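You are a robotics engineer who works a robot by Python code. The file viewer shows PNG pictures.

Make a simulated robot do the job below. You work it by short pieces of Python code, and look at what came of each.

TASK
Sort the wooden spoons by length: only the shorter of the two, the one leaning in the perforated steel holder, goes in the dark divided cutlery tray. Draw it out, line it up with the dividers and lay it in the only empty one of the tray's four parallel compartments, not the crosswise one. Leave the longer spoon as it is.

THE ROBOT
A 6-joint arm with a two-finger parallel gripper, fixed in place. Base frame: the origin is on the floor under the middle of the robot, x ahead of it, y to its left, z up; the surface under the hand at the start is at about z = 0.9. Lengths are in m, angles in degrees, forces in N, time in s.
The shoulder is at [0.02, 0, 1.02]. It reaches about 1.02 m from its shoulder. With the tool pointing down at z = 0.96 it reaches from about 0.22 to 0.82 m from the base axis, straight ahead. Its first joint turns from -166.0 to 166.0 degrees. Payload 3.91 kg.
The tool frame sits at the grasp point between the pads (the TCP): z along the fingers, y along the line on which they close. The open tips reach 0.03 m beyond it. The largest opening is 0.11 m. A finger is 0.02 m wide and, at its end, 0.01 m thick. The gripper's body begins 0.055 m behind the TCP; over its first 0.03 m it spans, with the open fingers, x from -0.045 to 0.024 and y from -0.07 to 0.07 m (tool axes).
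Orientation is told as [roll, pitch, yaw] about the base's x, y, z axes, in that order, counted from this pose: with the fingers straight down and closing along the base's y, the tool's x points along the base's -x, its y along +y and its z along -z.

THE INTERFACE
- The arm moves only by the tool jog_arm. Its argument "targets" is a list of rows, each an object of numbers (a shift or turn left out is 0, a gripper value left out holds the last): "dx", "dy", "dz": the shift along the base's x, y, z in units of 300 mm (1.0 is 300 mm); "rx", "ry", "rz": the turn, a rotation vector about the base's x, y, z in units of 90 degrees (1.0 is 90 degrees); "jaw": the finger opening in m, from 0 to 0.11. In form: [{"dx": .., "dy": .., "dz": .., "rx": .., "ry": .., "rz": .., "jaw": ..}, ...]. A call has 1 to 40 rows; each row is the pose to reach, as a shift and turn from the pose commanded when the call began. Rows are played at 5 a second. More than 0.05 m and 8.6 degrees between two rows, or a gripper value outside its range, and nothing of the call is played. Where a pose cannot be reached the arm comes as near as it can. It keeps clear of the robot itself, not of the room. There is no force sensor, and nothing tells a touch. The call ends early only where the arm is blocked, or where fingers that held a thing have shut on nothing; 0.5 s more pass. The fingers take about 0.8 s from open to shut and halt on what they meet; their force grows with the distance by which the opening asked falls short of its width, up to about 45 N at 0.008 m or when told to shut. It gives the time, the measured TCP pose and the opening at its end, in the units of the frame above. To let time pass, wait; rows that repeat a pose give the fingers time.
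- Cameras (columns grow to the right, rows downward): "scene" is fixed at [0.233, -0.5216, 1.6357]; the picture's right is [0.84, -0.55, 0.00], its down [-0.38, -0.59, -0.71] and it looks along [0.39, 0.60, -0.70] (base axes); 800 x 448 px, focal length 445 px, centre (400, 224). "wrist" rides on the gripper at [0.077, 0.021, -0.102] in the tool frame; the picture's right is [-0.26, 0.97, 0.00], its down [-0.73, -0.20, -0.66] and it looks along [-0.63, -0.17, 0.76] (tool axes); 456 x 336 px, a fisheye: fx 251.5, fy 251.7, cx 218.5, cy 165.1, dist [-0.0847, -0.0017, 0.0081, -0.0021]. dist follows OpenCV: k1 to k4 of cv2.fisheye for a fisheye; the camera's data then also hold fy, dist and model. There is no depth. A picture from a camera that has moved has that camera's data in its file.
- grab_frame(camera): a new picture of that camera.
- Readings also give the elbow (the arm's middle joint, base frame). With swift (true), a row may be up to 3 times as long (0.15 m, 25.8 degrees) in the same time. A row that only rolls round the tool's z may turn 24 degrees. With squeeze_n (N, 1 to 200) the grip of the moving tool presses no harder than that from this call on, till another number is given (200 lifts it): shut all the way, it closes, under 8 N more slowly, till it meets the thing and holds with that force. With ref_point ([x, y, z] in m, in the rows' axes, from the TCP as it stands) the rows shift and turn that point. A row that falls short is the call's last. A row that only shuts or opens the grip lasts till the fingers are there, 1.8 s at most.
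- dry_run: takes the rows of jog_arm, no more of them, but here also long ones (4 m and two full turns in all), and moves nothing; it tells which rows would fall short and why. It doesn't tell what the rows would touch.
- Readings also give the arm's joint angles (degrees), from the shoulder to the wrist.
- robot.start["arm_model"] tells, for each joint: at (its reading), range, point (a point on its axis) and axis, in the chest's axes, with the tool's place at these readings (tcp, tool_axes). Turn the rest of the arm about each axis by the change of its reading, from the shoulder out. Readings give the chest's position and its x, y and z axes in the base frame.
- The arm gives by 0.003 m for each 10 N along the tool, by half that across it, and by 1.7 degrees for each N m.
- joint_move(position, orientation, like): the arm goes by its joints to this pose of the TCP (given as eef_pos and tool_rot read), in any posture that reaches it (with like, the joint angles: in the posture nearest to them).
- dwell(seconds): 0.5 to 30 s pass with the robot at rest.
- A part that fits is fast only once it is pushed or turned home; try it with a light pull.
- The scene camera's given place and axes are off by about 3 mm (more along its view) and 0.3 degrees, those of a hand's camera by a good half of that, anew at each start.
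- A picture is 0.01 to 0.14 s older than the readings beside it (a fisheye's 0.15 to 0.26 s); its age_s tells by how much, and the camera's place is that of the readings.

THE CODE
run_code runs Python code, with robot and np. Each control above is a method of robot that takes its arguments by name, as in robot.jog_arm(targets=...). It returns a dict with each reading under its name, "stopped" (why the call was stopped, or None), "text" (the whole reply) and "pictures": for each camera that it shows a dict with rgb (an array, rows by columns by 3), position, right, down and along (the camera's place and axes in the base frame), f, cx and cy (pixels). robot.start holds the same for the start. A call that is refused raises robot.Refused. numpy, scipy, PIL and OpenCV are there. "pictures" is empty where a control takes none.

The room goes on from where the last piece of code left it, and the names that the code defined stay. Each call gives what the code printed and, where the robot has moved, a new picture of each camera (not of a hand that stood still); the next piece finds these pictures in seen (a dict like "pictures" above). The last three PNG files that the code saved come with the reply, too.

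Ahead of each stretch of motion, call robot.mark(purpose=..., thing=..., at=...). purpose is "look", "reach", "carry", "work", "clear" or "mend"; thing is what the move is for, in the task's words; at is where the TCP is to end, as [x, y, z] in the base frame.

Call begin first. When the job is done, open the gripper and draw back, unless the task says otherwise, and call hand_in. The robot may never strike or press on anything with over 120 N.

Request:
begin()

```text
The code runs in /workdir/runs/start0.
time_s: 0.0
eef_pos: [0.4088, 0.1881, 1.2268]
tool_rot: [0.0, -0.1, 0.1]
finger_gap: 0.11
joint angles: [-25.9, 8.3, 0.0, 78.7, -0.1, 93.0, 25.9]
elbow: [0.0482, 0.0149, 1.4378]
chest position: [-0.0006, 0.0009, 1.0217]
chest axes: [[1.0, 0.0004, 0.0], [-0.0004, 1.0, 0.0], [0.0, 0.0, 1.0]]
at 0 s; pictures: scene, wrist
```

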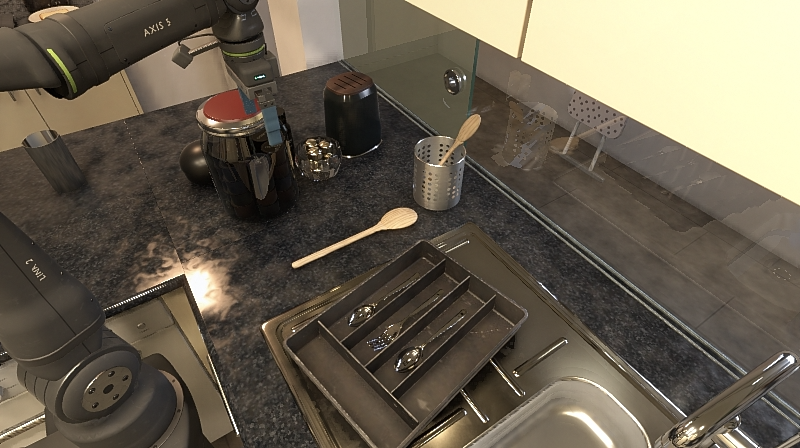

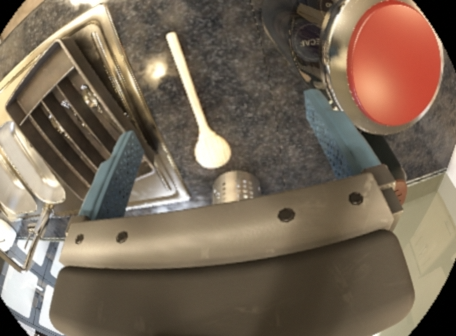

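```python
from PIL import Image
import cv2
s=robot.start
print({k:v for k,v in s.items() if k not in('pictures',)})
for c,p in s['pictures'].items():
    print(c,{k:v for k,v in p.items() if k!='rgb'})
sc=s['pictures']['scene']; wr=s['pictures']['wrist']
def crop(p,x0,y0,x1,y1,k,name):
    im=Image.fromarray(p['rgb'][y0:y1,x0:x1]).resize(((x1-x0)*k,(y1-y0)*k),Image.BICUBIC); im.save(name)
crop(sc,380,90,520,230,7,'a.png')
crop(sc,270,220,550,448,4,'b.png')
crop(wr,0,0,456,336,3,'c.png')
```

```text
{'stopped': None, 'text': 'time_s: 0.0\neef_pos: [0.4088, 0.1881, 1.2268]\ntool_rot: [0.0, -0.1, 0.1]\nfinger_gap: 0.11\njoint angles: [-25.9, 8.3, 0.0, 78.7, -0.1, 93.0, 25.9]\nelbow: [0.0482, 0.0149, 1.4378]\nchest position: [-0.0006, 0.0009, 1.0217]\nchest axes: [[1.0, 0.0004, 0.0], [-0.0004, 1.0, 0.0], [0.0, 0.0, 1.0]]', 'time_s': 0.0, 'eef_pos': [0.4088, 0.1881, 1.2268], 'tool_rot': [0.0, -0.1, 0.1], 'finger_gap': 0.11, 'joint angles': [-25.9, 8.3, 0.0, 78.7, -0.1, 93.0, 25.9], 'elbow': [0.0482, 0.0149, 1.4378], 'chest position': [-0.0006, 0.0009, 1.0217], 'chest axes': [[1.0, 0.0004, 0.0], [-0.0004, 1.0, 0.0], [0.0, 0.0, 1.0]], 'arm_model': {'at': [-25.92, 8.31, 0.0, 78.68, -0.11, 92.96, 25.87], 'range': [[-164.0, 164.0], [-84.0, 118.0], [0.0, 0.0], [2.0, 152.0], [-164.0, 164.0], [-115.0, 115.0], [-172.0, 172.0]], 'point': [[0.02, 0.0, -0.17], [0.02, 0.0, 0.0], [0.0364, 0.008, 0.1247], [0.0479, 0.0136, 0.4199], [0.1643, 0.0701, 0.3967], [0.4086, 0.1889, 0.411], [0.4087, 0.1888, 0.341]], 'axis': [[0.0, 0.0, -1.0], [-0.4371, 0.8994, 0.0], [0.0, 0.0, 0.0], [-0.4371, 0.8994, 0.0], [0.8982, 0.4365, 0.0525], [-0.437, 0.8994, -0.0019], [0.0017, -0.0013, -1.0]], 'slides': [False, False, False, False, False, False, False], 'tcp': [0.4089, 0.1886, 0.206], 'tool_axes': [[-1.0, -0.0007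, -0.0017], [-0.0007, 1.0, -0.0013], [0.0017, -0.0013, -1.0]]}}
scene {'position': array([ 0.233 , -0.5216,  1.6357]), 'right': array([ 0.8371, -0.5471,  0.    ]), 'down': array([-0.3836, -0.587 , -0.713 ]), 'along': array([ 0.39  ,  0.5968, -0.7012]), 'f': 445.1, 'cx': 400.0, 'cy': 224.0, 'age_s': 0.024}
wrist {'position': array([0.3327, 0.2088, 1.3271]), 'right': array([ 0.2574,  0.9663, -0.0014]), 'down': array([ 0.7296, -0.1934,  0.656 ]), 'along': array([ 0.6336, -0.1697, -0.7548]), 'f': 251.5, 'cx': 218.5, 'cy': 165.1, 'fy': 251.7, 'dist': array([-0.0847, -0.0017,  0.0081, -0.0021]), 'model': 'fisheye', 'age_s': 0.238}
at 0 s; pictures: a.png, b.png, c.png
```

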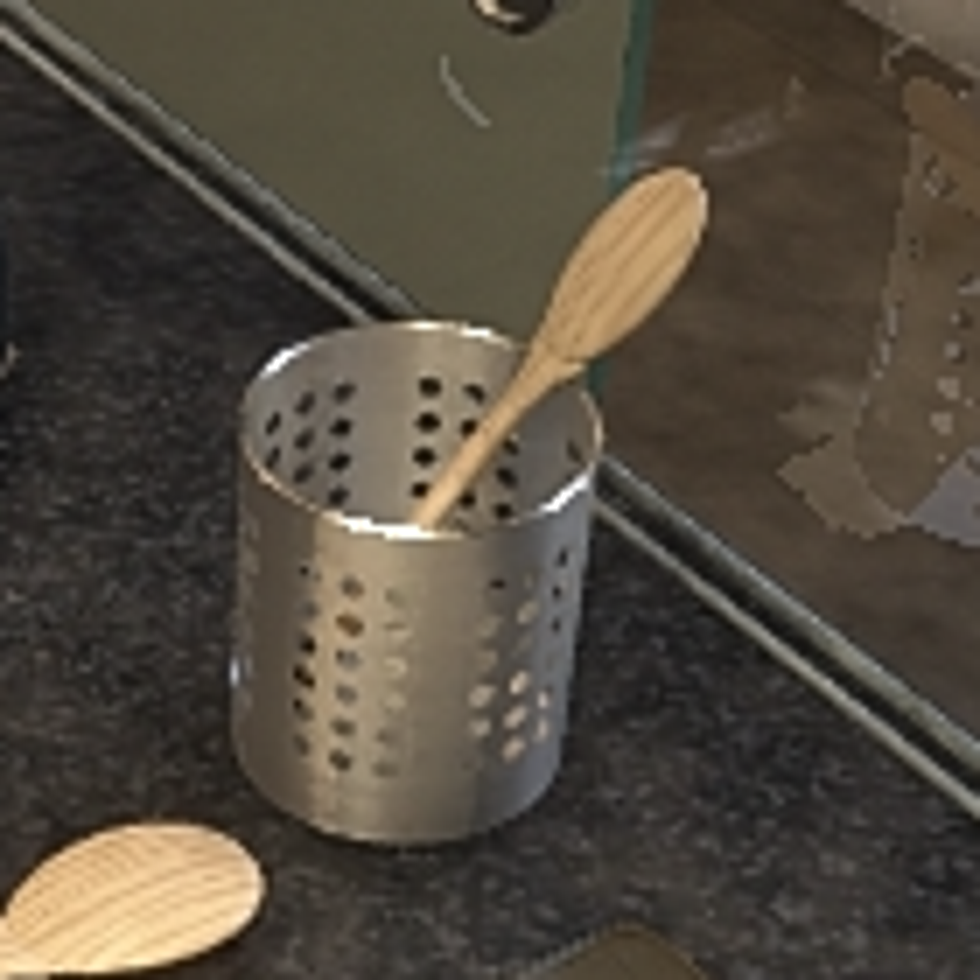

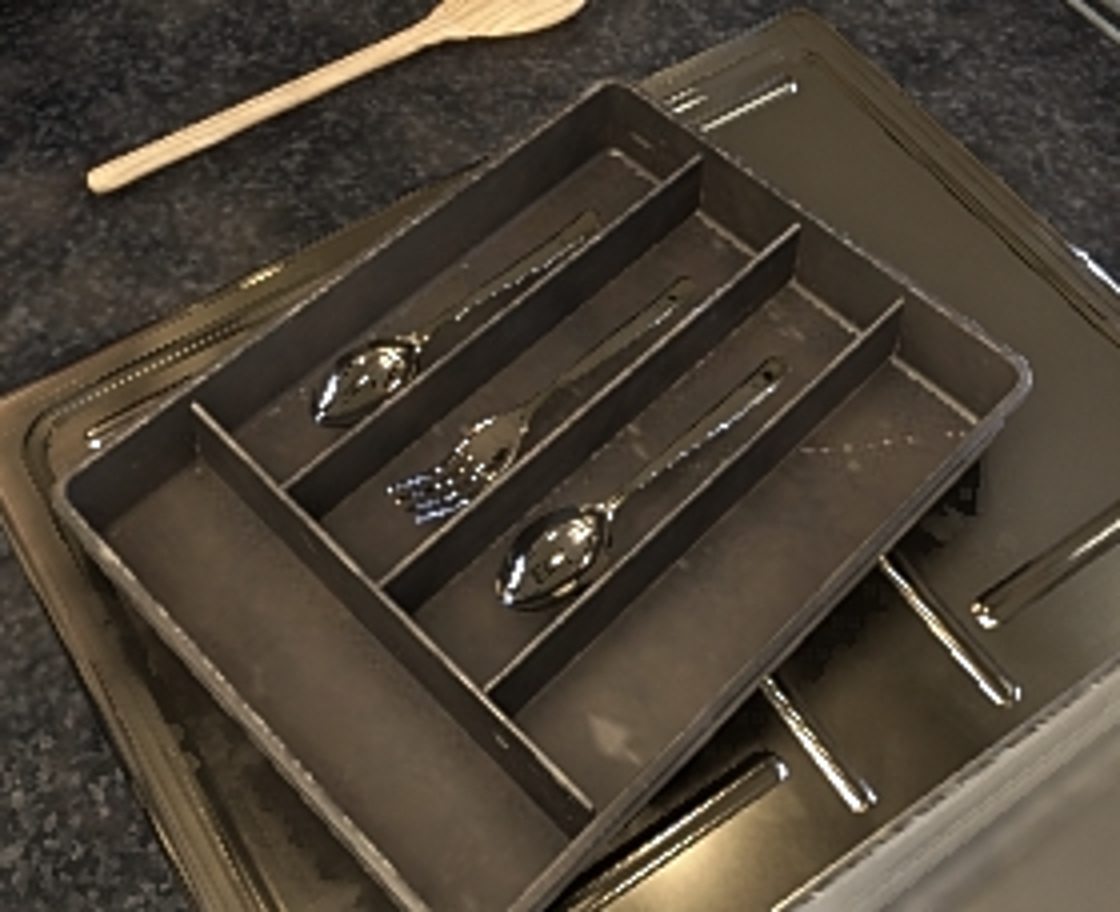

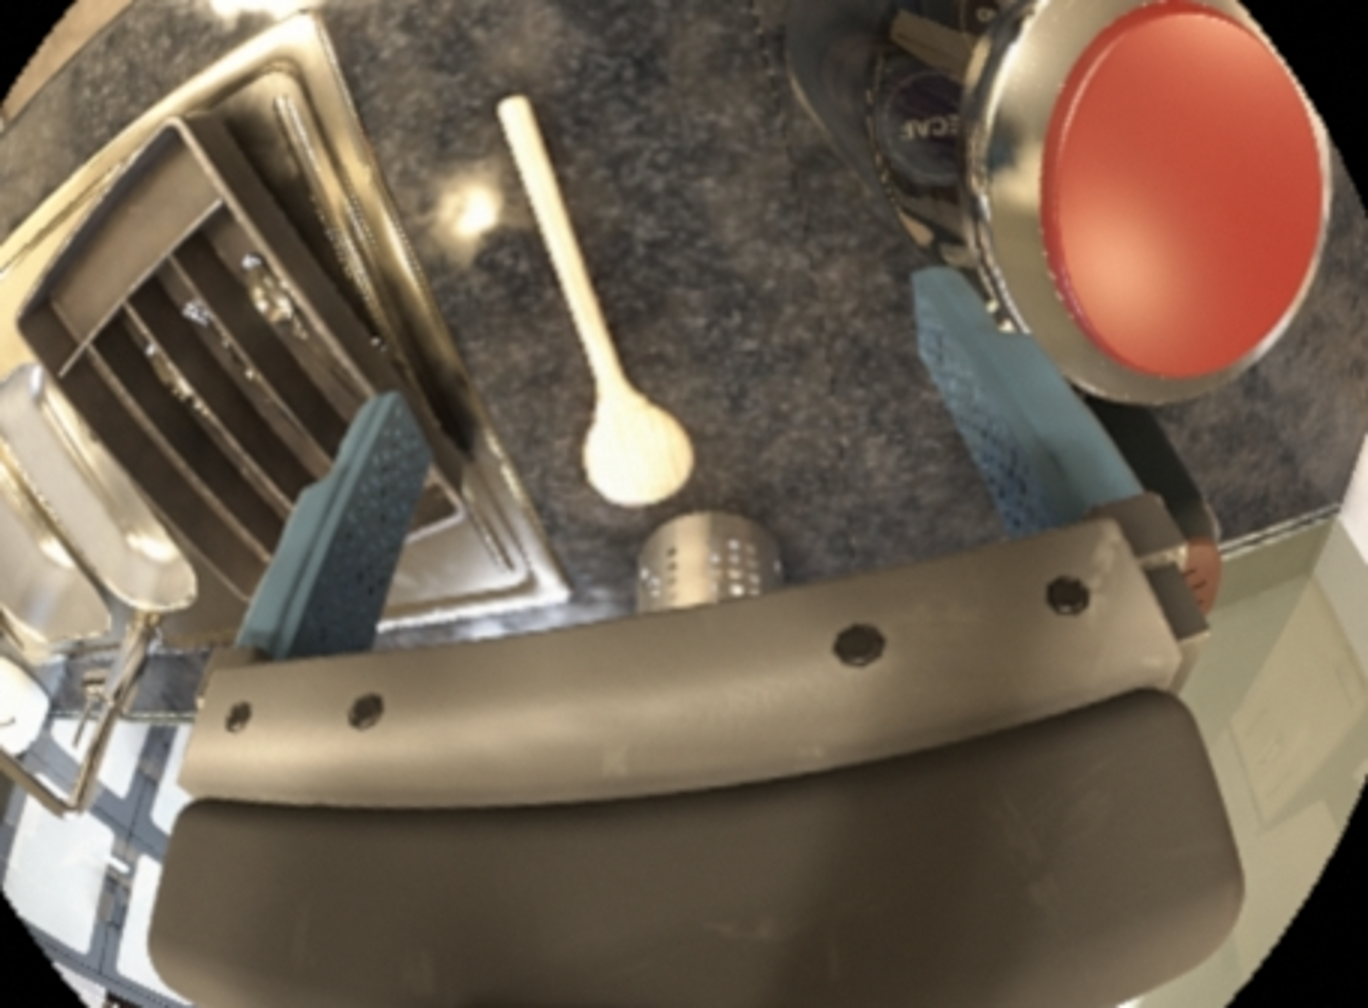

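```python
def ray(p,u,v):
    if p.get('model')=='fisheye':
        K=np.array([[p['f'],0,p['cx']],[0,p['fy'],p['cy']],[0,0,1.]])
        xd=(u-p['cx'])/p['f']; yd=(v-p['cy'])/p['fy']; td=np.hypot(xd,yd); k=p['dist']; t=td
        for _ in range(30):
            g=t*(1+k[0]*t**2+k[1]*t**4+k[2]*t**6+k[3]*t**8)-td
            dg=1+3*k[0]*t**2+5*k[1]*t**4+7*k[2]*t**6+9*k[3]*t**8
            t-=g/dg
        c=np.array([np.sin(t)*xd/max(td,1e-9),np.sin(t)*yd/max(td,1e-9),np.cos(t)])
    else:
        c=np.array([(u-p['cx'])/p['f'],(v-p['cy'])/p['f'],1.])
    d=c[0]*np.array(p['right'])+c[1]*np.array(p['down'])+c[2]*np.array(p['along'])
    return np.array(p['position']),d/np.linalg.norm(d)
def onz(p,u,v,z):
    o,d=ray(p,u,v); return o+d*(z-o[2])/d[2]
def proj(p,X):
    X=np.atleast_2d(X)-np.array(p['position'])
    c=np.stack([X@p['right'],X@p['down'],X@p['along']],1)
    if p.get('model')=='fisheye':
        r=np.hypot(c[:,0],c[:,1]); t=np.arctan2(r,c[:,2]); k=p['dist']
        td=t*(1+k[0]*t**2+k[1]*t**4+k[2]*t**6+k[3]*t**8)
        return np.stack([p['cx']+p['f']*td*c[:,0]/r,p['cy']+p['fy']*td*c[:,1]/r],1)
    return np.stack([p['cx']+p['f']*c[:,0]/c[:,2],p['cy']+p['f']*c[:,1]/c[:,2]],1)
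def tri(*obs):
    A=np.zeros((3,3));b=np.zeros(3);R=[]
    for p,u,v in obs:
        o,d=ray(p,u,v);M=np.eye(3)-np.outer(d,d);A+=M;b+=M@o;R.append((o,M))
    X=np.linalg.solve(A,b)
    return X,[float(np.linalg.norm(M@(X-o))) for o,M in R]
np.set_printoptions(precision=4,suppress=True)
B=lambda x,y:(270+x/4-.5,220+y/4-.5)
C=lambda x,y:(x/3-.5,y/3-.5)
A=lambda x,y:(380+x/7-.5,90+y/7-.5)
print('long spoon end',tri((sc,*B(92,182)),(wr,*C(512,99))))
print('long spoon tip',tri((sc,*A(264,880)),(wr,*C(650,503))))
print('tray corner',tri((sc,*B(60,490)),(wr,*C(176,121))))
print('cross div L',tri((sc,*B(195,405)),(wr,*C(222,202))))
print('cross div R',tri((sc,*B(592,808)),(wr,*C(63,374))))
print('div1',tri((sc,*B(285,487)),(wr,*C(168,257))))
print('div2',tri((sc,*B(381,585)),(wr,*C(127,302))))
print('div3',tri((sc,*B(486,692)),(wr,*C(89,345))))
print('far corner',tri((sc,*B(608,82)),(wr,*C(463,515))))
print('sink corner',tri((sc,*B(795,8)),(wr,*C(570,597))))
print('holder front bottom',onz(sc,*A(400,842),0.9),onz(wr,*C(705,512),0.9))
for z in (0.9,0.905,0.91): print(z,onz(sc,*A(400,842),z),onz(sc,*A(233,715),z),onz(sc,*A(563,745),z))
for z in (1.0,1.02,1.03,1.04): print(z,[onz(sc,*A(*q),z) for q in [(241,425),(603,430),(420,323),(410,535)]])
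```

```text
long spoon end (array([0.3778, 0.1135, 0.914 ]), [0.0013327546899961427, 0.001332754689996063])
long spoon tip (array([0.6934, 0.1064, 0.9015]), [0.0008849879171157175, 0.00088498791711575])
tray corner (array([ 0.2909, -0.0733,  0.9507]), [0.003188353230632671, 0.003188353230632622])
cross div L (array([ 0.3577, -0.0652,  0.9498]), [0.0022553991772864086, 0.0022553991772864333])
cross div R (array([ 0.4059, -0.307 ,  0.942 ]), [0.0005863677103217044, 0.0005863677103217125])
div1 (array([ 0.3716, -0.1247,  0.9506]), [0.001748129897913765, 0.001748129897913817])
div2 (array([ 0.3842, -0.1851,  0.9465]), [0.0015202384788756136, 0.0015202384788756472])
div3 (array([ 0.396 , -0.2481,  0.9472]), [0.0014625819365143232, 0.0014625819365143573])
far corner (array([ 0.6243, -0.0072,  0.956 ]), [0.0014414673010179908, 0.0014414673010179613])
sink corner (array([0.7738, 0.0153, 0.9095]), [0.0010733082917760263, 0.001073308291775945])
holder front bottom [0.7439 0.0971 0.9   ] [0.7155 0.1443 0.9   ]
0.9 [0.7439 0.0971 0.9   ] [0.7337 0.1851 0.9   ] [0.8237 0.1064 0.9   ]
0.905 [0.7405 0.0929 0.905 ] [0.7303 0.1803 0.905 ] [0.8197 0.1021 0.905 ]
0.91 [0.737  0.0887 0.91  ] [0.7269 0.1755 0.91  ] [0.8157 0.0979 0.91  ]
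1.0 [array([0.7562, 0.2166, 1.    ]), array([0.8603, 0.1449, 1.    ]), array([0.8469, 0.2335, 1.    ]), array([0.7678, 0.1333, 1.    ])]
1.02 [array([0.7397, 0.1934, 1.02  ]), array([0.8406, 0.124 , 1.02  ]), array([0.8275, 0.2097, 1.02  ]), array([0.751 , 0.1127, 1.02  ])]
1.03 [array([0.7315, 0.1817, 1.03  ]), array([0.8307, 0.1135, 1.03  ]), array([0.8179, 0.1979, 1.03  ]), array([0.7426, 0.1024, 1.03  ])]
1.04 [array([0.7232, 0.1701, 1.04  ]), array([0.8208, 0.103 , 1.04  ]), array([0.8082, 0.186 , 1.04  ]), array([0.7342, 0.0921, 1.04  ])]
at 0 s; pictures: none, as the robot has not moved
```

```python
from scipy.optimize import least_squares
from PIL import ImageDraw
rimpts=[A(*q) for q in [(241,425),(603,430),(420,323),(410,535),(290,352),(275,492),(340,524),(520,521),(580,480),(490,333),(585,390)]]
botpts=[A(*q) for q in [(400,842),(300,815),(250,765),(500,815),(550,765)]]
th=np.linspace(0,2*np.pi,720)
def circ(x,y,z,r): return np.stack([x+r*np.cos(th),y+r*np.sin(th),z+0*th],1)
def res(q,z0):
    x,y,r,h=q
    a=proj(sc,circ(x,y,z0+h,r)); b=proj(sc,circ(x,y,z0,r))
    return [np.min(np.linalg.norm(a-np.array(p),axis=1)) for p in rimpts]+[np.min(np.linalg.norm(b-np.array(p),axis=1)) for p in botpts]
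for z0 in (0.9,0.905):
    r=least_squares(res,[.78,.14,.058,.13],args=(z0,),diff_step=1e-3); print(z0,r.x,np.round(r.fun,1))
for z in (1.02,1.03,1.035,1.04,1.05): print('neck',onz(sc,*A(545,368),z))
for z in (1.08,1.09,1.1,1.11,1.12,1.13): print('tip',onz(sc,*A(690,170),z))
for z in (.905,.91): print('end',onz(sc,*A(300,700),z))
# wall foot
for uv in [(380,88),(470,163),(600,268),(740,380)]: print('wall',onz(sc,*uv,0.92),onz(sc,*uv,0.9))
for z in (1.3,1.35,1.4,1.45): print('cab',onz(sc,405,0,z),onz(sc,520,59,z),onz(sc,799,205,z))
crop(sc,300,0,800,300,3,'a.png')
crop(sc,130,0,400,230,4,'b.png')
```

```text
0.9 [0.7803 0.1482 0.0601 0.1309] [0.4 0.4 0.2 0.1 0.1 0.5 0.4 0.  0.4 0.3 0.3 0.7 0.3 0.7 0.3 0.8]
0.905 [0.7764 0.1434 0.0596 0.1302] [0.3 0.4 0.2 0.1 0.1 0.5 0.4 0.1 0.4 0.3 0.3 0.7 0.2 0.8 0.4 0.9]
neck [0.8471 0.1637 1.02  ]
neck [0.8371 0.1525 1.03  ]
neck [0.8321 0.147  1.035 ]
neck [0.8272 0.1414 1.04  ]
neck [0.8172 0.1303 1.05  ]
tip [0.9022 0.1628 1.08  ]
tip [0.8902 0.1505 1.09  ]
tip [0.8781 0.1382 1.1   ]
tip [0.8661 0.1259 1.11  ]
tip [0.854  0.1136 1.12  ]
tip [0.842  0.1012 1.13  ]
end [0.7554 0.1739 0.905 ]
end [0.7518 0.1691 0.91  ]
wall [0.9283 0.6641 0.92  ] [0.9478 0.6972 0.9   ]
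wall [0.914  0.1795 0.92  ] [0.933  0.1991 0.9   ]
wall [ 0.9084 -0.2499  0.92  ] [ 0.9273 -0.2423  0.9   ]
wall [ 0.9065 -0.5418  0.92  ] [ 0.9253 -0.5424  0.9   ]
cab [0.8139 0.3472 1.3   ] [ 0.8154 -0.0092  1.3   ] [ 0.8119 -0.4558  1.3   ]
cab [0.7274 0.2178 1.35  ] [ 0.7286 -0.0855  1.35  ] [ 0.7257 -0.4656  1.35  ]
cab [0.6409 0.0884 1.4   ] [ 0.6419 -0.1618  1.4   ] [ 0.6395 -0.4754  1.4   ]
cab [ 0.5543 -0.041   1.45  ] [ 0.5551 -0.2381  1.45  ] [ 0.5533 -0.4852  1.45  ]
at 0 s; pictures: a.png, b.png
```

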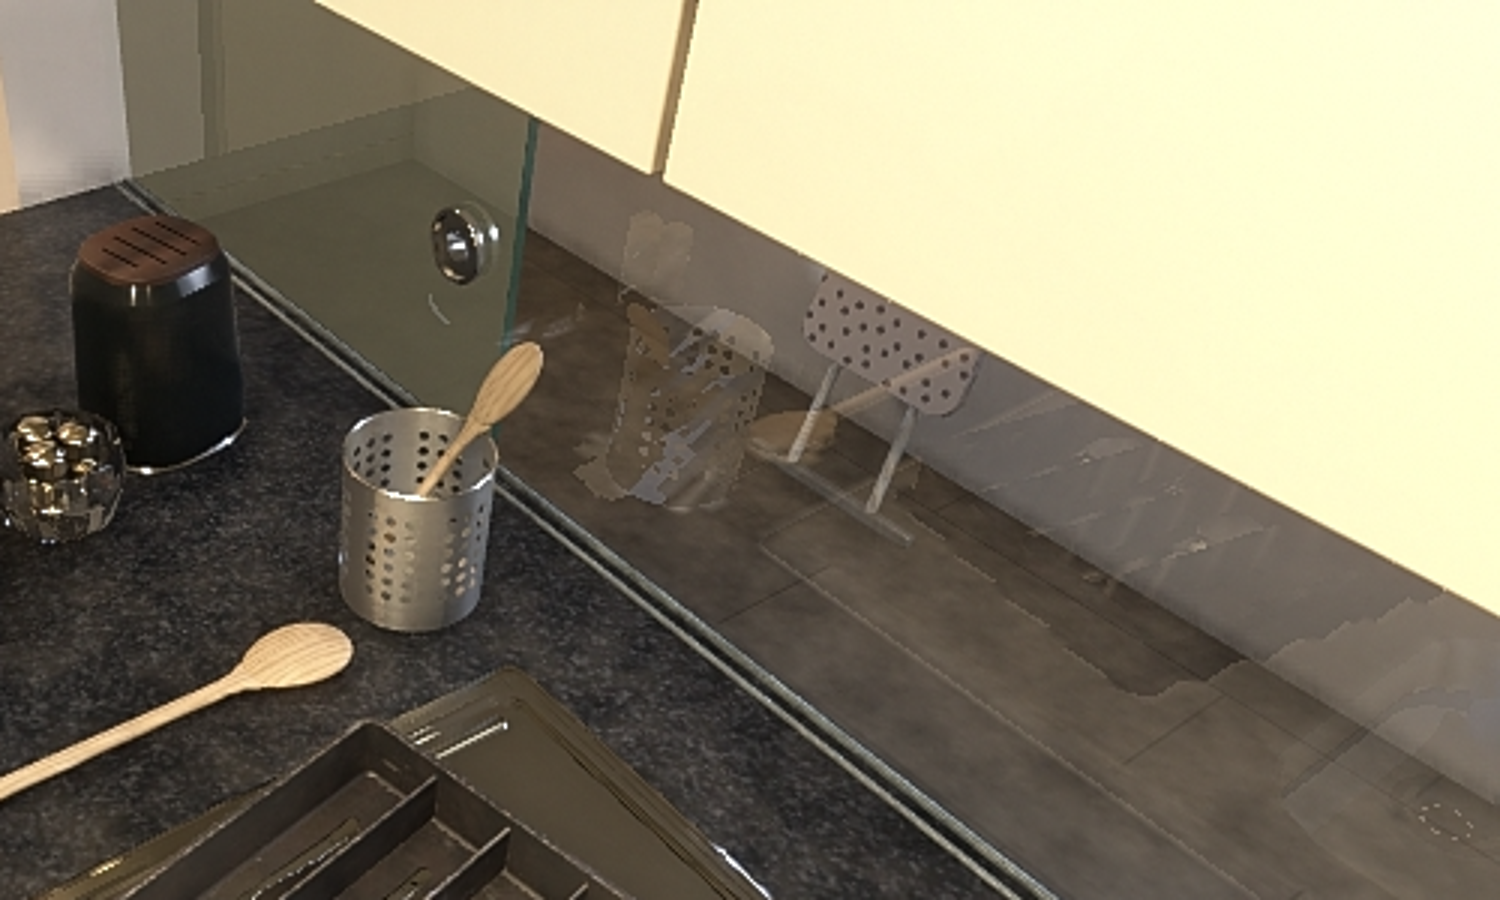

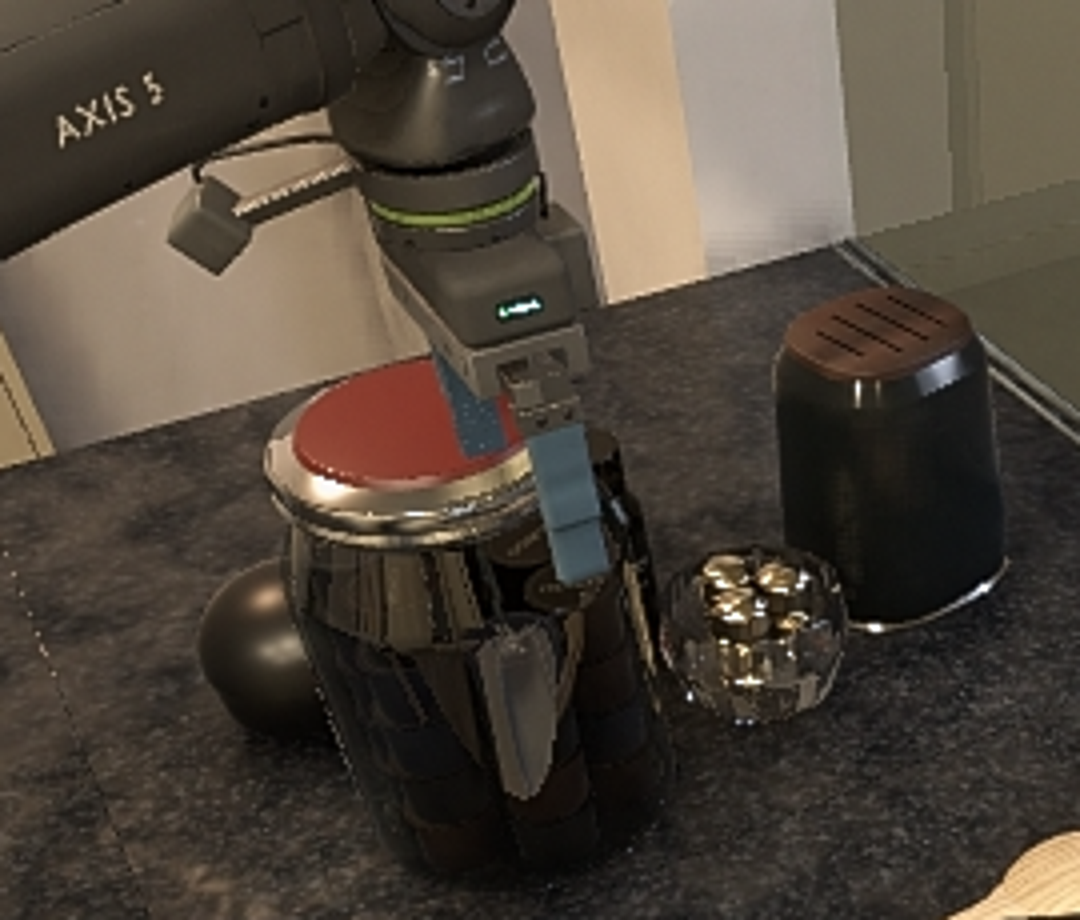

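```python
def avg(cam,n=6):
    ps=[robot.grab_frame(camera=cam)['pictures'][cam] for _ in range(n)]
    p=dict(ps[-1]); p['rgb']=np.mean([q['rgb'].astype(float) for q in ps],0).round().astype(np.uint8); return p
sc0=avg('scene')
im=sc0['rgb'][50:230,400:640].astype(float)
im=np.clip((im-40)*2.0,0,255).astype(np.uint8)
Image.fromarray(im).resize((240*6,180*6),Image.BICUBIC).save('a.png')
crop(sc0,405,105,495,215,10,'b.png')
crop(sc0,380,270,540,440,6,'c.png')
```

```text
at 0 s; pictures: a.png, b.png, c.png
```

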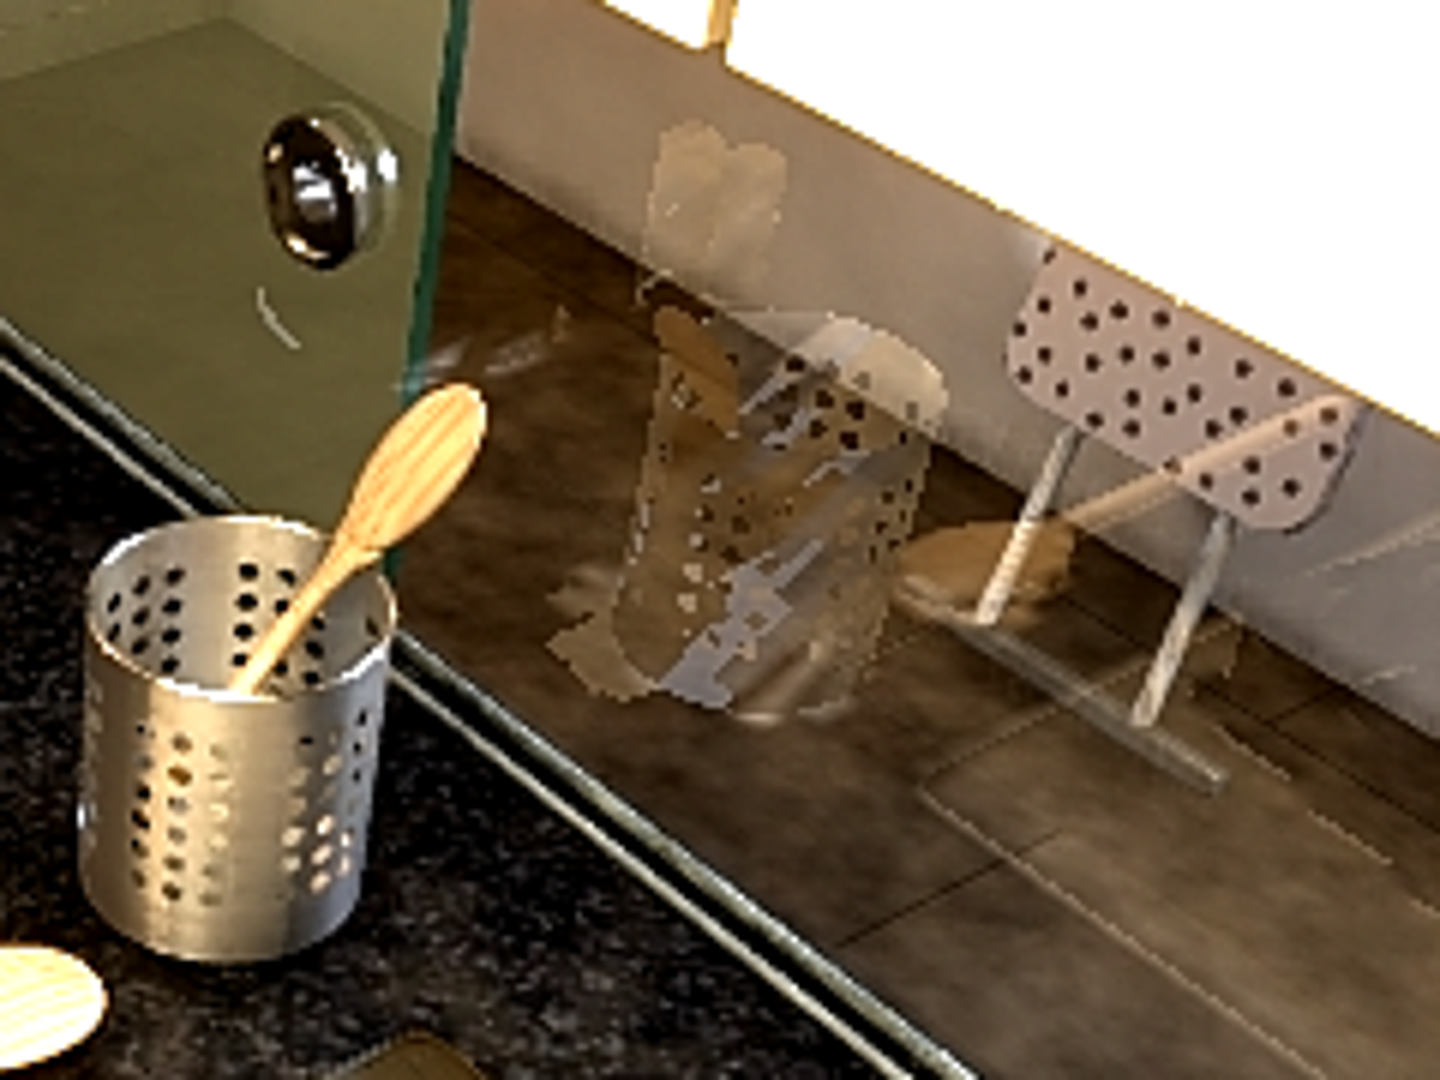

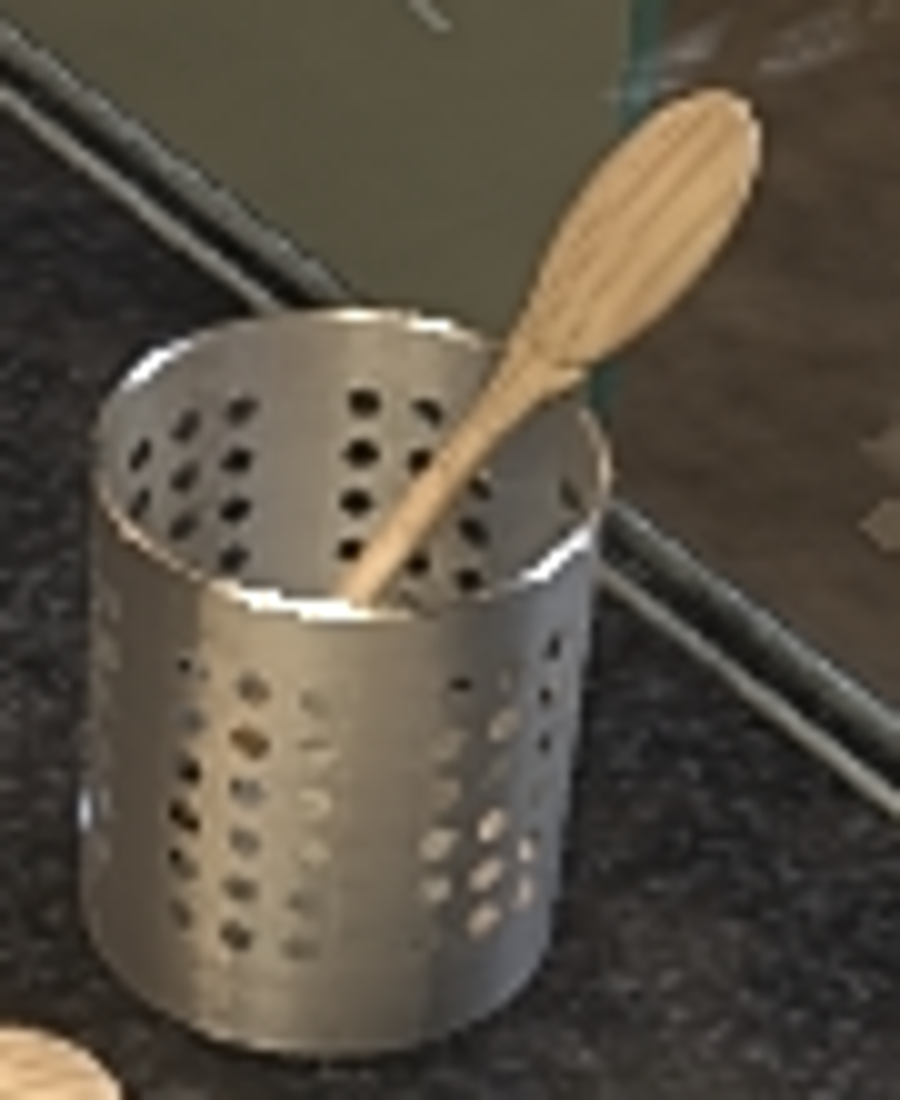

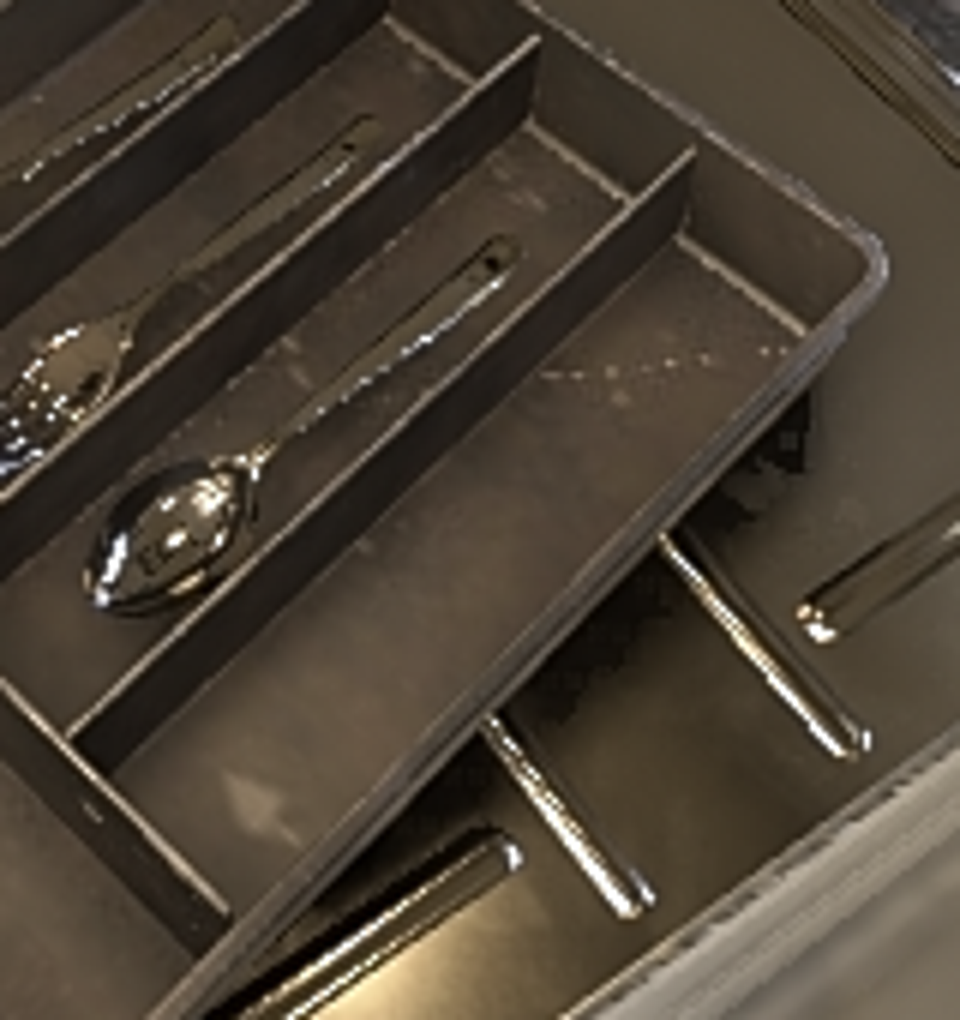

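```python
from scipy.spatial.transform import Rotation as Rot, Slerp
X,e=tri((sc,230,106),(wr,*C(1185,190))); print('lid',X,e,onz(wr,*C(965,200),X[2]-.01),onz(wr,*C(1130,403),X[2]-.01))
# reflection
for xm in (0.915,0.925,0.935):
  for z in (1.085,1.095,1.105):
    T=onz(sc,*A(690,170),z); M=T.copy(); M[0]=2*xm-M[0]; print(xm,T,(proj(sc,M)[0]+.5-[400,50])*6)
R0=np.diag([-1.,1,-1])
def rpy(r,p,y): return Rot.from_euler('xyz',[r,p,y],degrees=True)
cmd=[np.array(s['eef_pos']),rpy(*s['tool_rot'])]
def rows_from(poses):
    out=[]
    for P,R,j in poses:
        d=(np.array(P)-cmd[0])/0.3; rv=(R*cmd[1].inv()).as_rotvec(degrees=True)/90
        r=dict(dx=d[0],dy=d[1],dz=d[2],rx=rv[0],ry=rv[1],rz=rv[2])
        if j is not None: r['jaw']=j
        out.append({k:float(v) for k,v in r.items()})
    return out
def ease(n): 
    t=np.arange(1,n+1)/n; return t*t*(3-2*t)
def line(P,R,n,j0=None,j1=None,frm=None):
    P0,Ra=frm if frm else cmd
    sl=Slerp([0,1],Rot.concatenate([Ra,R]))
    return [(P0+(np.array(P)-P0)*t,sl(min(t,1)),None if j1 is None else (j1 if j0 is None else j0+(j1-j0)*t)) for t in ease(n)]
def play(poses,**kw):
    r=robot.jog_arm(targets=rows_from(poses),**kw)
    cmd[0]=np.array(poses[-1][0]); cmd[1]=poses[-1][1]
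    print(r['text'],r['stopped']); return r
Rpre=rpy(0,-40,0); Ppre=np.array([0.742,0.147,1.085])
path=line(Ppre,Rpre,14,None,0.045)
print(robot.dry_run(targets=rows_from(path))['text'])
```

```text
lid [0.3858 0.3185 1.1895] [0.0028775253377805315, 0.002877525337780432] [0.3917 0.2617 1.1795] [0.457  0.3125 1.1795]
0.915 [0.8962 0.1567 1.085 ] [543.931  358.6118]
0.915 [0.8841 0.1444 1.095 ] [591.4811 340.8569]
0.915 [0.8721 0.132  1.105 ] [639.9109 322.7736]
0.925 [0.8962 0.1567 1.085 ] [581.7011 344.5087]
0.925 [0.8841 0.1444 1.095 ] [629.2458 326.7559]
0.925 [0.8721 0.132  1.105 ] [677.6635 308.677 ]
0.935 [0.8962 0.1567 1.085 ] [618.9256 330.6094]
0.935 [0.8841 0.1444 1.095 ] [666.46   312.8603]
0.935 [0.8721 0.132  1.105 ] [714.8608 294.7878]
every row is in reach
at 0 s; pictures: scene, wrist
```

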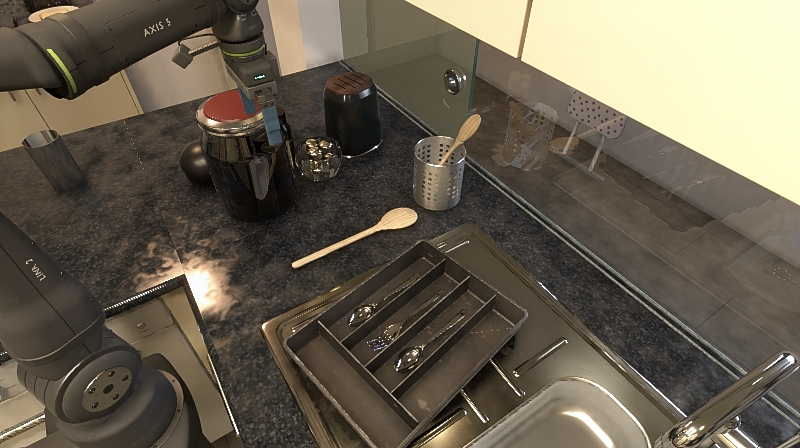

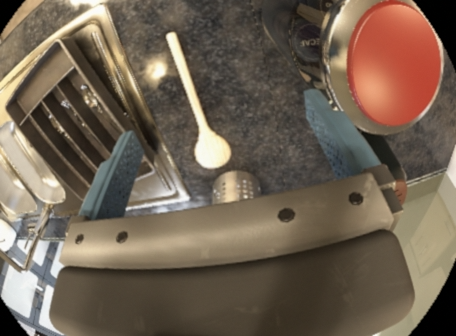

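```python
robot.mark(purpose='reach',thing='shorter wooden spoon',at=Ppre.tolist())
path=line(Ppre,Rpre,14,0.11,0.045)
r=play(path)
sc1=avg('scene',4); wr1=avg('wrist',4)
crop(wr1,0,0,456,336,3,'a.png')
crop(sc1,320,40,520,230,5,'b.png')
```

```text
time_s: 3.3
eef_pos: [0.7422, 0.1465, 1.0845]
tool_rot: [0.1, -40.1, 0.1]
finger_gap: 0.0462
joint angles: [-14.0, 37.1, 0.0, 67.8, -15.0, 36.8, 22.9]
elbow: [0.2395, 0.0561, 1.3727]
joints allow a turn about the tool's z of: [150.0, -190.0]
chest position: [-0.0007, 0.0009, 1.0217]
chest axes: [[1.0, 0.0, 0.0001], [0.0, 1.0, 0.0], [-0.0001, 0.0, 1.0]] None
at 3 s; pictures: scene, wrist, a.png, b.png
```

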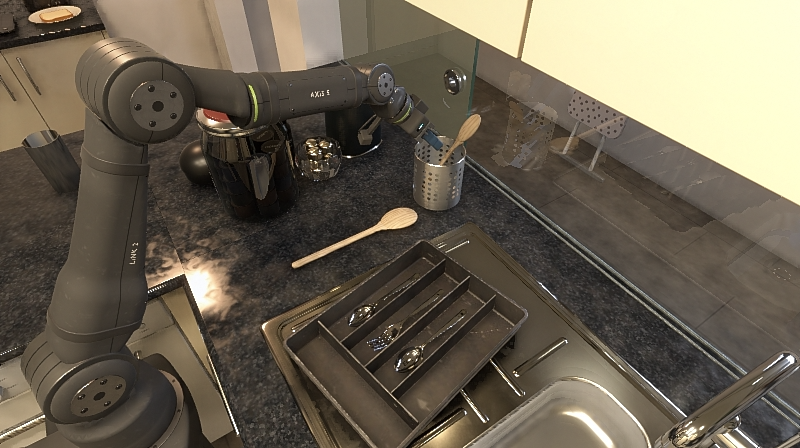

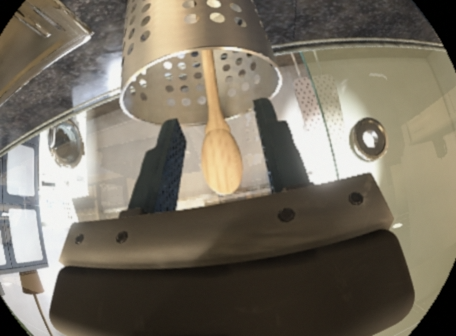

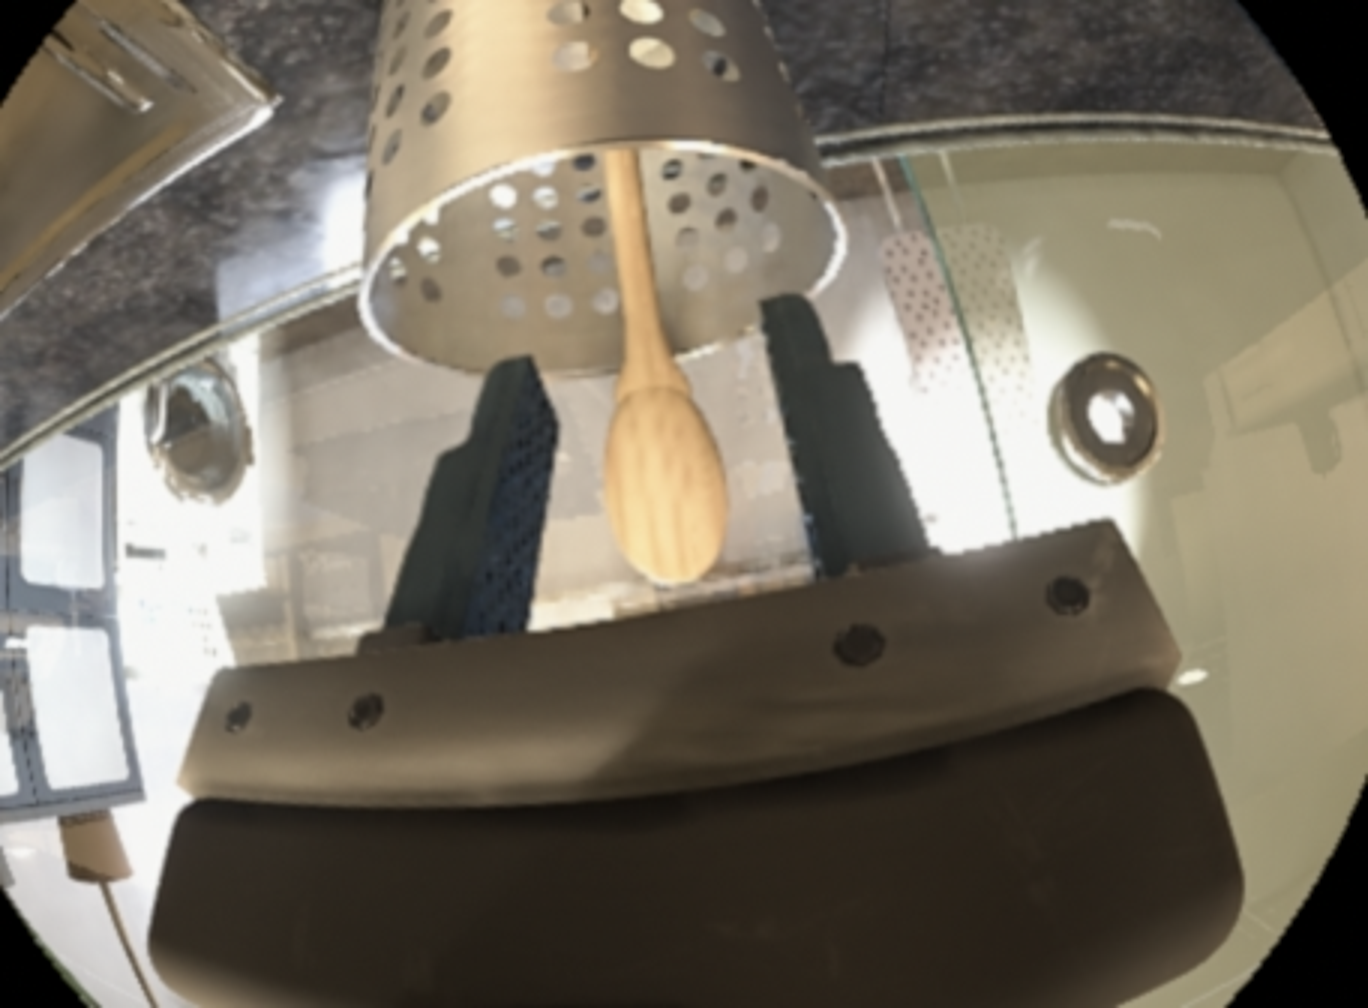

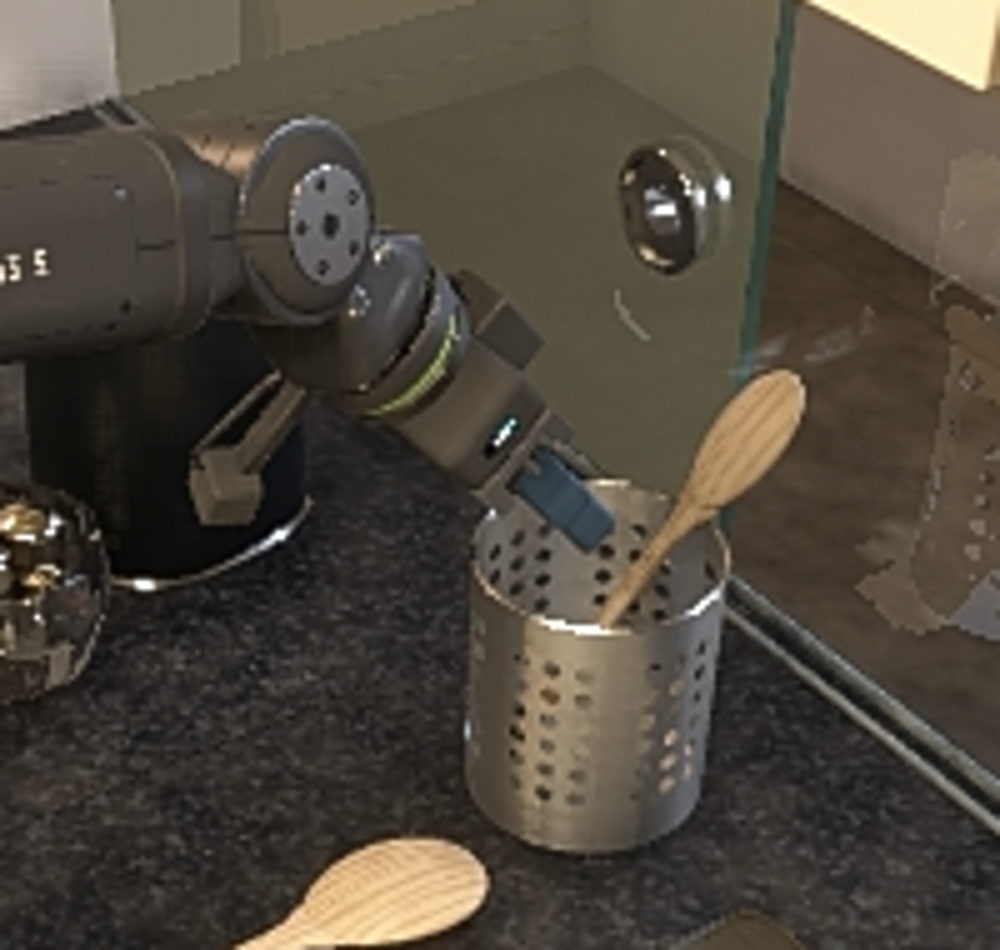

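```python
Bb=lambda x,y:(405+x/10-.5,105+y/10-.5)
def plane(p,pts):
    D=np.array([ray(p,*q)[1] for q in pts]); n=np.linalg.svd(D)[2][-1]; return n,n@p['position']
n1,d1=plane(sc0,[Bb(362,592),Bb(440,482),Bb(490,415)])
n2,d2=plane(wr1,[C(622,155),C(634,250),C(644,330)])
ax=np.cross(n1,n2); ax/=np.linalg.norm(ax); ax*=np.sign(ax[2])
def atz(z): return np.linalg.solve(np.array([n1,n2,[0,0,1]]),[d1,d2,z])
print('axis',ax,np.degrees(np.arcsin(ax[2])),np.degrees(np.arctan2(ax[1],ax[0])))
for z in (.908,.98,1.0,1.01,1.02,1.035,1.1): print(atz(z))
print('tip',tri((sc0,*Bb(735,93)),(wr1,*C(675,583))))
print('bowl start',tri((sc0,*Bb(550,358)),(wr1,*C(652,388))))
print('left',tri((sc0,*Bb(705,255)),(wr1,*C(605,490))),'right',tri((sc0,*Bb(580,195)),(wr1,*C(727,480))))
wrim=[C(*q) for q in [(365,305),(385,250),(450,193),(540,158),(620,144),(720,148),(800,180),(842,240),(825,280),(400,352),(450,370),(580,377),(700,352)]]
def res2(q):
    x,y,z,r_=q
    a=proj(sc,circ(x,y,z,r_)); b=proj(wr1,circ(x,y,z,r_))
    return [np.min(np.linalg.norm(a-np.array(p),axis=1)) for p in rimpts]+[np.min(np.linalg.norm(b-np.array(p),axis=1)) for p in wrim]
f=least_squares(res2,[.78,.148,1.03,.06],diff_step=1e-4); print(f.x,np.round(f.fun,1)); hold=f.x
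print('sink corner',tri((sc,*B(795,8)),(wr1,*C(280,100))),tri((wr,*C(570,597)),(wr1,*C(280,100))))
print('knob',tri((sc1,320+662/5-.5,40+210/5-.5),(wr1,*C(1108,417))))
# finger check
def toolpt(r,v): return np.array(r['eef_pos'])+rpy(*r['tool_rot']).apply(R0@np.array(v))
for v in [(0.01,-0.023,0.03),(-0.01,-0.023,0.03),(0.01,0.023,0.03),(0.01,-0.033,0.03),(-0.01,-0.033,0.03)]:
    X=toolpt(r,v); print(v,(proj(wr1,X)[0]+.5)*3,(proj(sc1,X)[0]+.5-[320,40])*5)
crop(wr1,170,30,270,210,6,'a.png')
```

```text
axis [ 0.5377 -0.1339  0.8324] 56.3474128755909 -13.987266080848064
[0.7294 0.158  0.908 ]
[0.776  0.1464 0.98  ]
[0.7889 0.1432 1.    ]
[0.7953 0.1416 1.01  ]
[0.8018 0.14   1.02  ]
[0.8115 0.1376 1.035 ]
[0.8535 0.1271 1.1   ]
tip (array([0.869 , 0.1271, 1.1029]), [0.004785124273952952, 0.004785124273952904])
bowl start (array([0.828 , 0.1354, 1.0457]), [0.001868899446500409, 0.0018688994465003409])
left (array([0.8521, 0.1131, 1.0719]), [0.0062557098127480545, 0.006255709812747927]) right (array([0.8464, 0.151 , 1.0742]), [0.002534597292605968, 0.0025345972926055864])
[0.7735 0.1368 1.036  0.0563] [1.8 1.3 2.4 0.6 2.5 0.9 0.  0.8 0.7 2.3 1.8 0.6 0.4 0.9 0.7 0.7 0.2 1.5
 1.1 0.6 0.5 0.5 0.5 0.2]
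sink corner (array([0.7809, 0.0207, 0.9041]), [0.0013711520991996288, 0.0013711520991993935]) (array([0.8021, 0.0026, 0.8804]), [0.0007718442586463598, 0.0007718442586463675])
knob (array([0.9722, 0.3468, 1.0601]), [0.005112880576139656, 0.005112880576139557])
(0.01, -0.023, 0.03) [533.709  352.4988] [588.317  554.5391]
(-0.01, -0.023, 0.03) [565.5602 429.3556] [617.5775 519.6102]
(0.01, 0.023, 0.03) [758.2969 299.5188] [528.3406 505.6382]
(0.01, -0.033, 0.03) [489.0863 364.6736] [601.7942 565.5276]
(-0.01, -0.033, 0.03) [522.9845 439.3684] [631.2729 530.4221]
at 3 s; pictures: a.png
```

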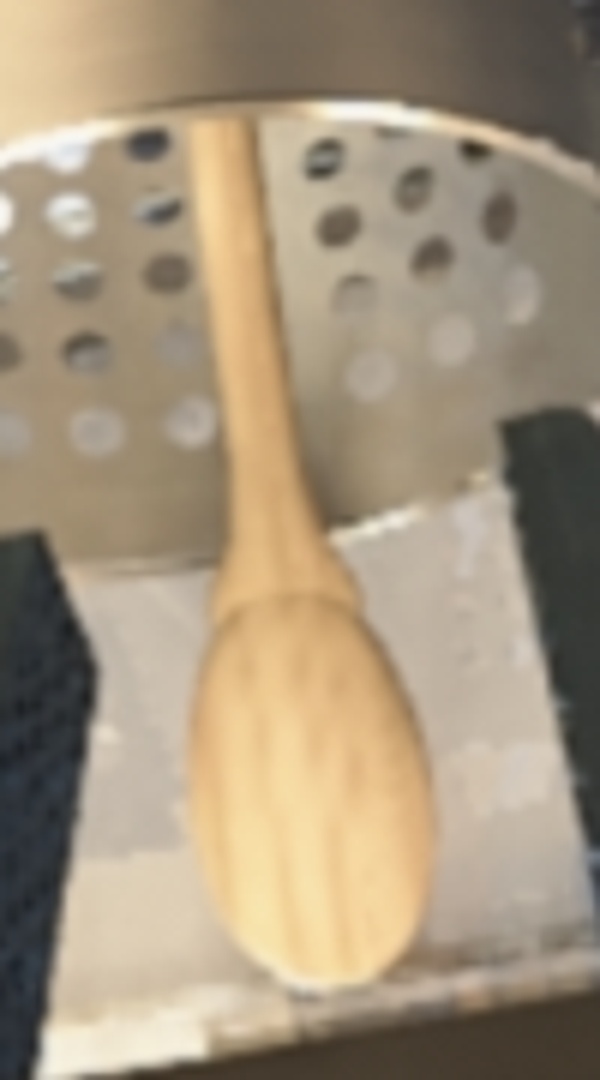

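```python
crop(sc1,405,110,490,180,14,'a.png')
crop(wr1,110,30,300,200,7,'b.png')
crop(sc0,225,80,300,155,13,'c.png')
print({k:v for k,v in wr1.items() if k!='rgb'})
```

```text
{'position': array([0.619 , 0.1671, 1.1127]), 'right': array([0.1982, 0.966 , 0.1662]), 'down': array([ 0.1362, -0.1951,  0.9713]), 'along': array([ 0.9707, -0.1699, -0.1701]), 'f': 251.5, 'cx': 218.5, 'cy': 165.1, 'fy': 251.7, 'dist': array([-0.0847, -0.0017,  0.0081, -0.0021]), 'model': 'fisheye', 'age_s': 0.237}
at 3 s; pictures: a.png, b.png, c.png
```

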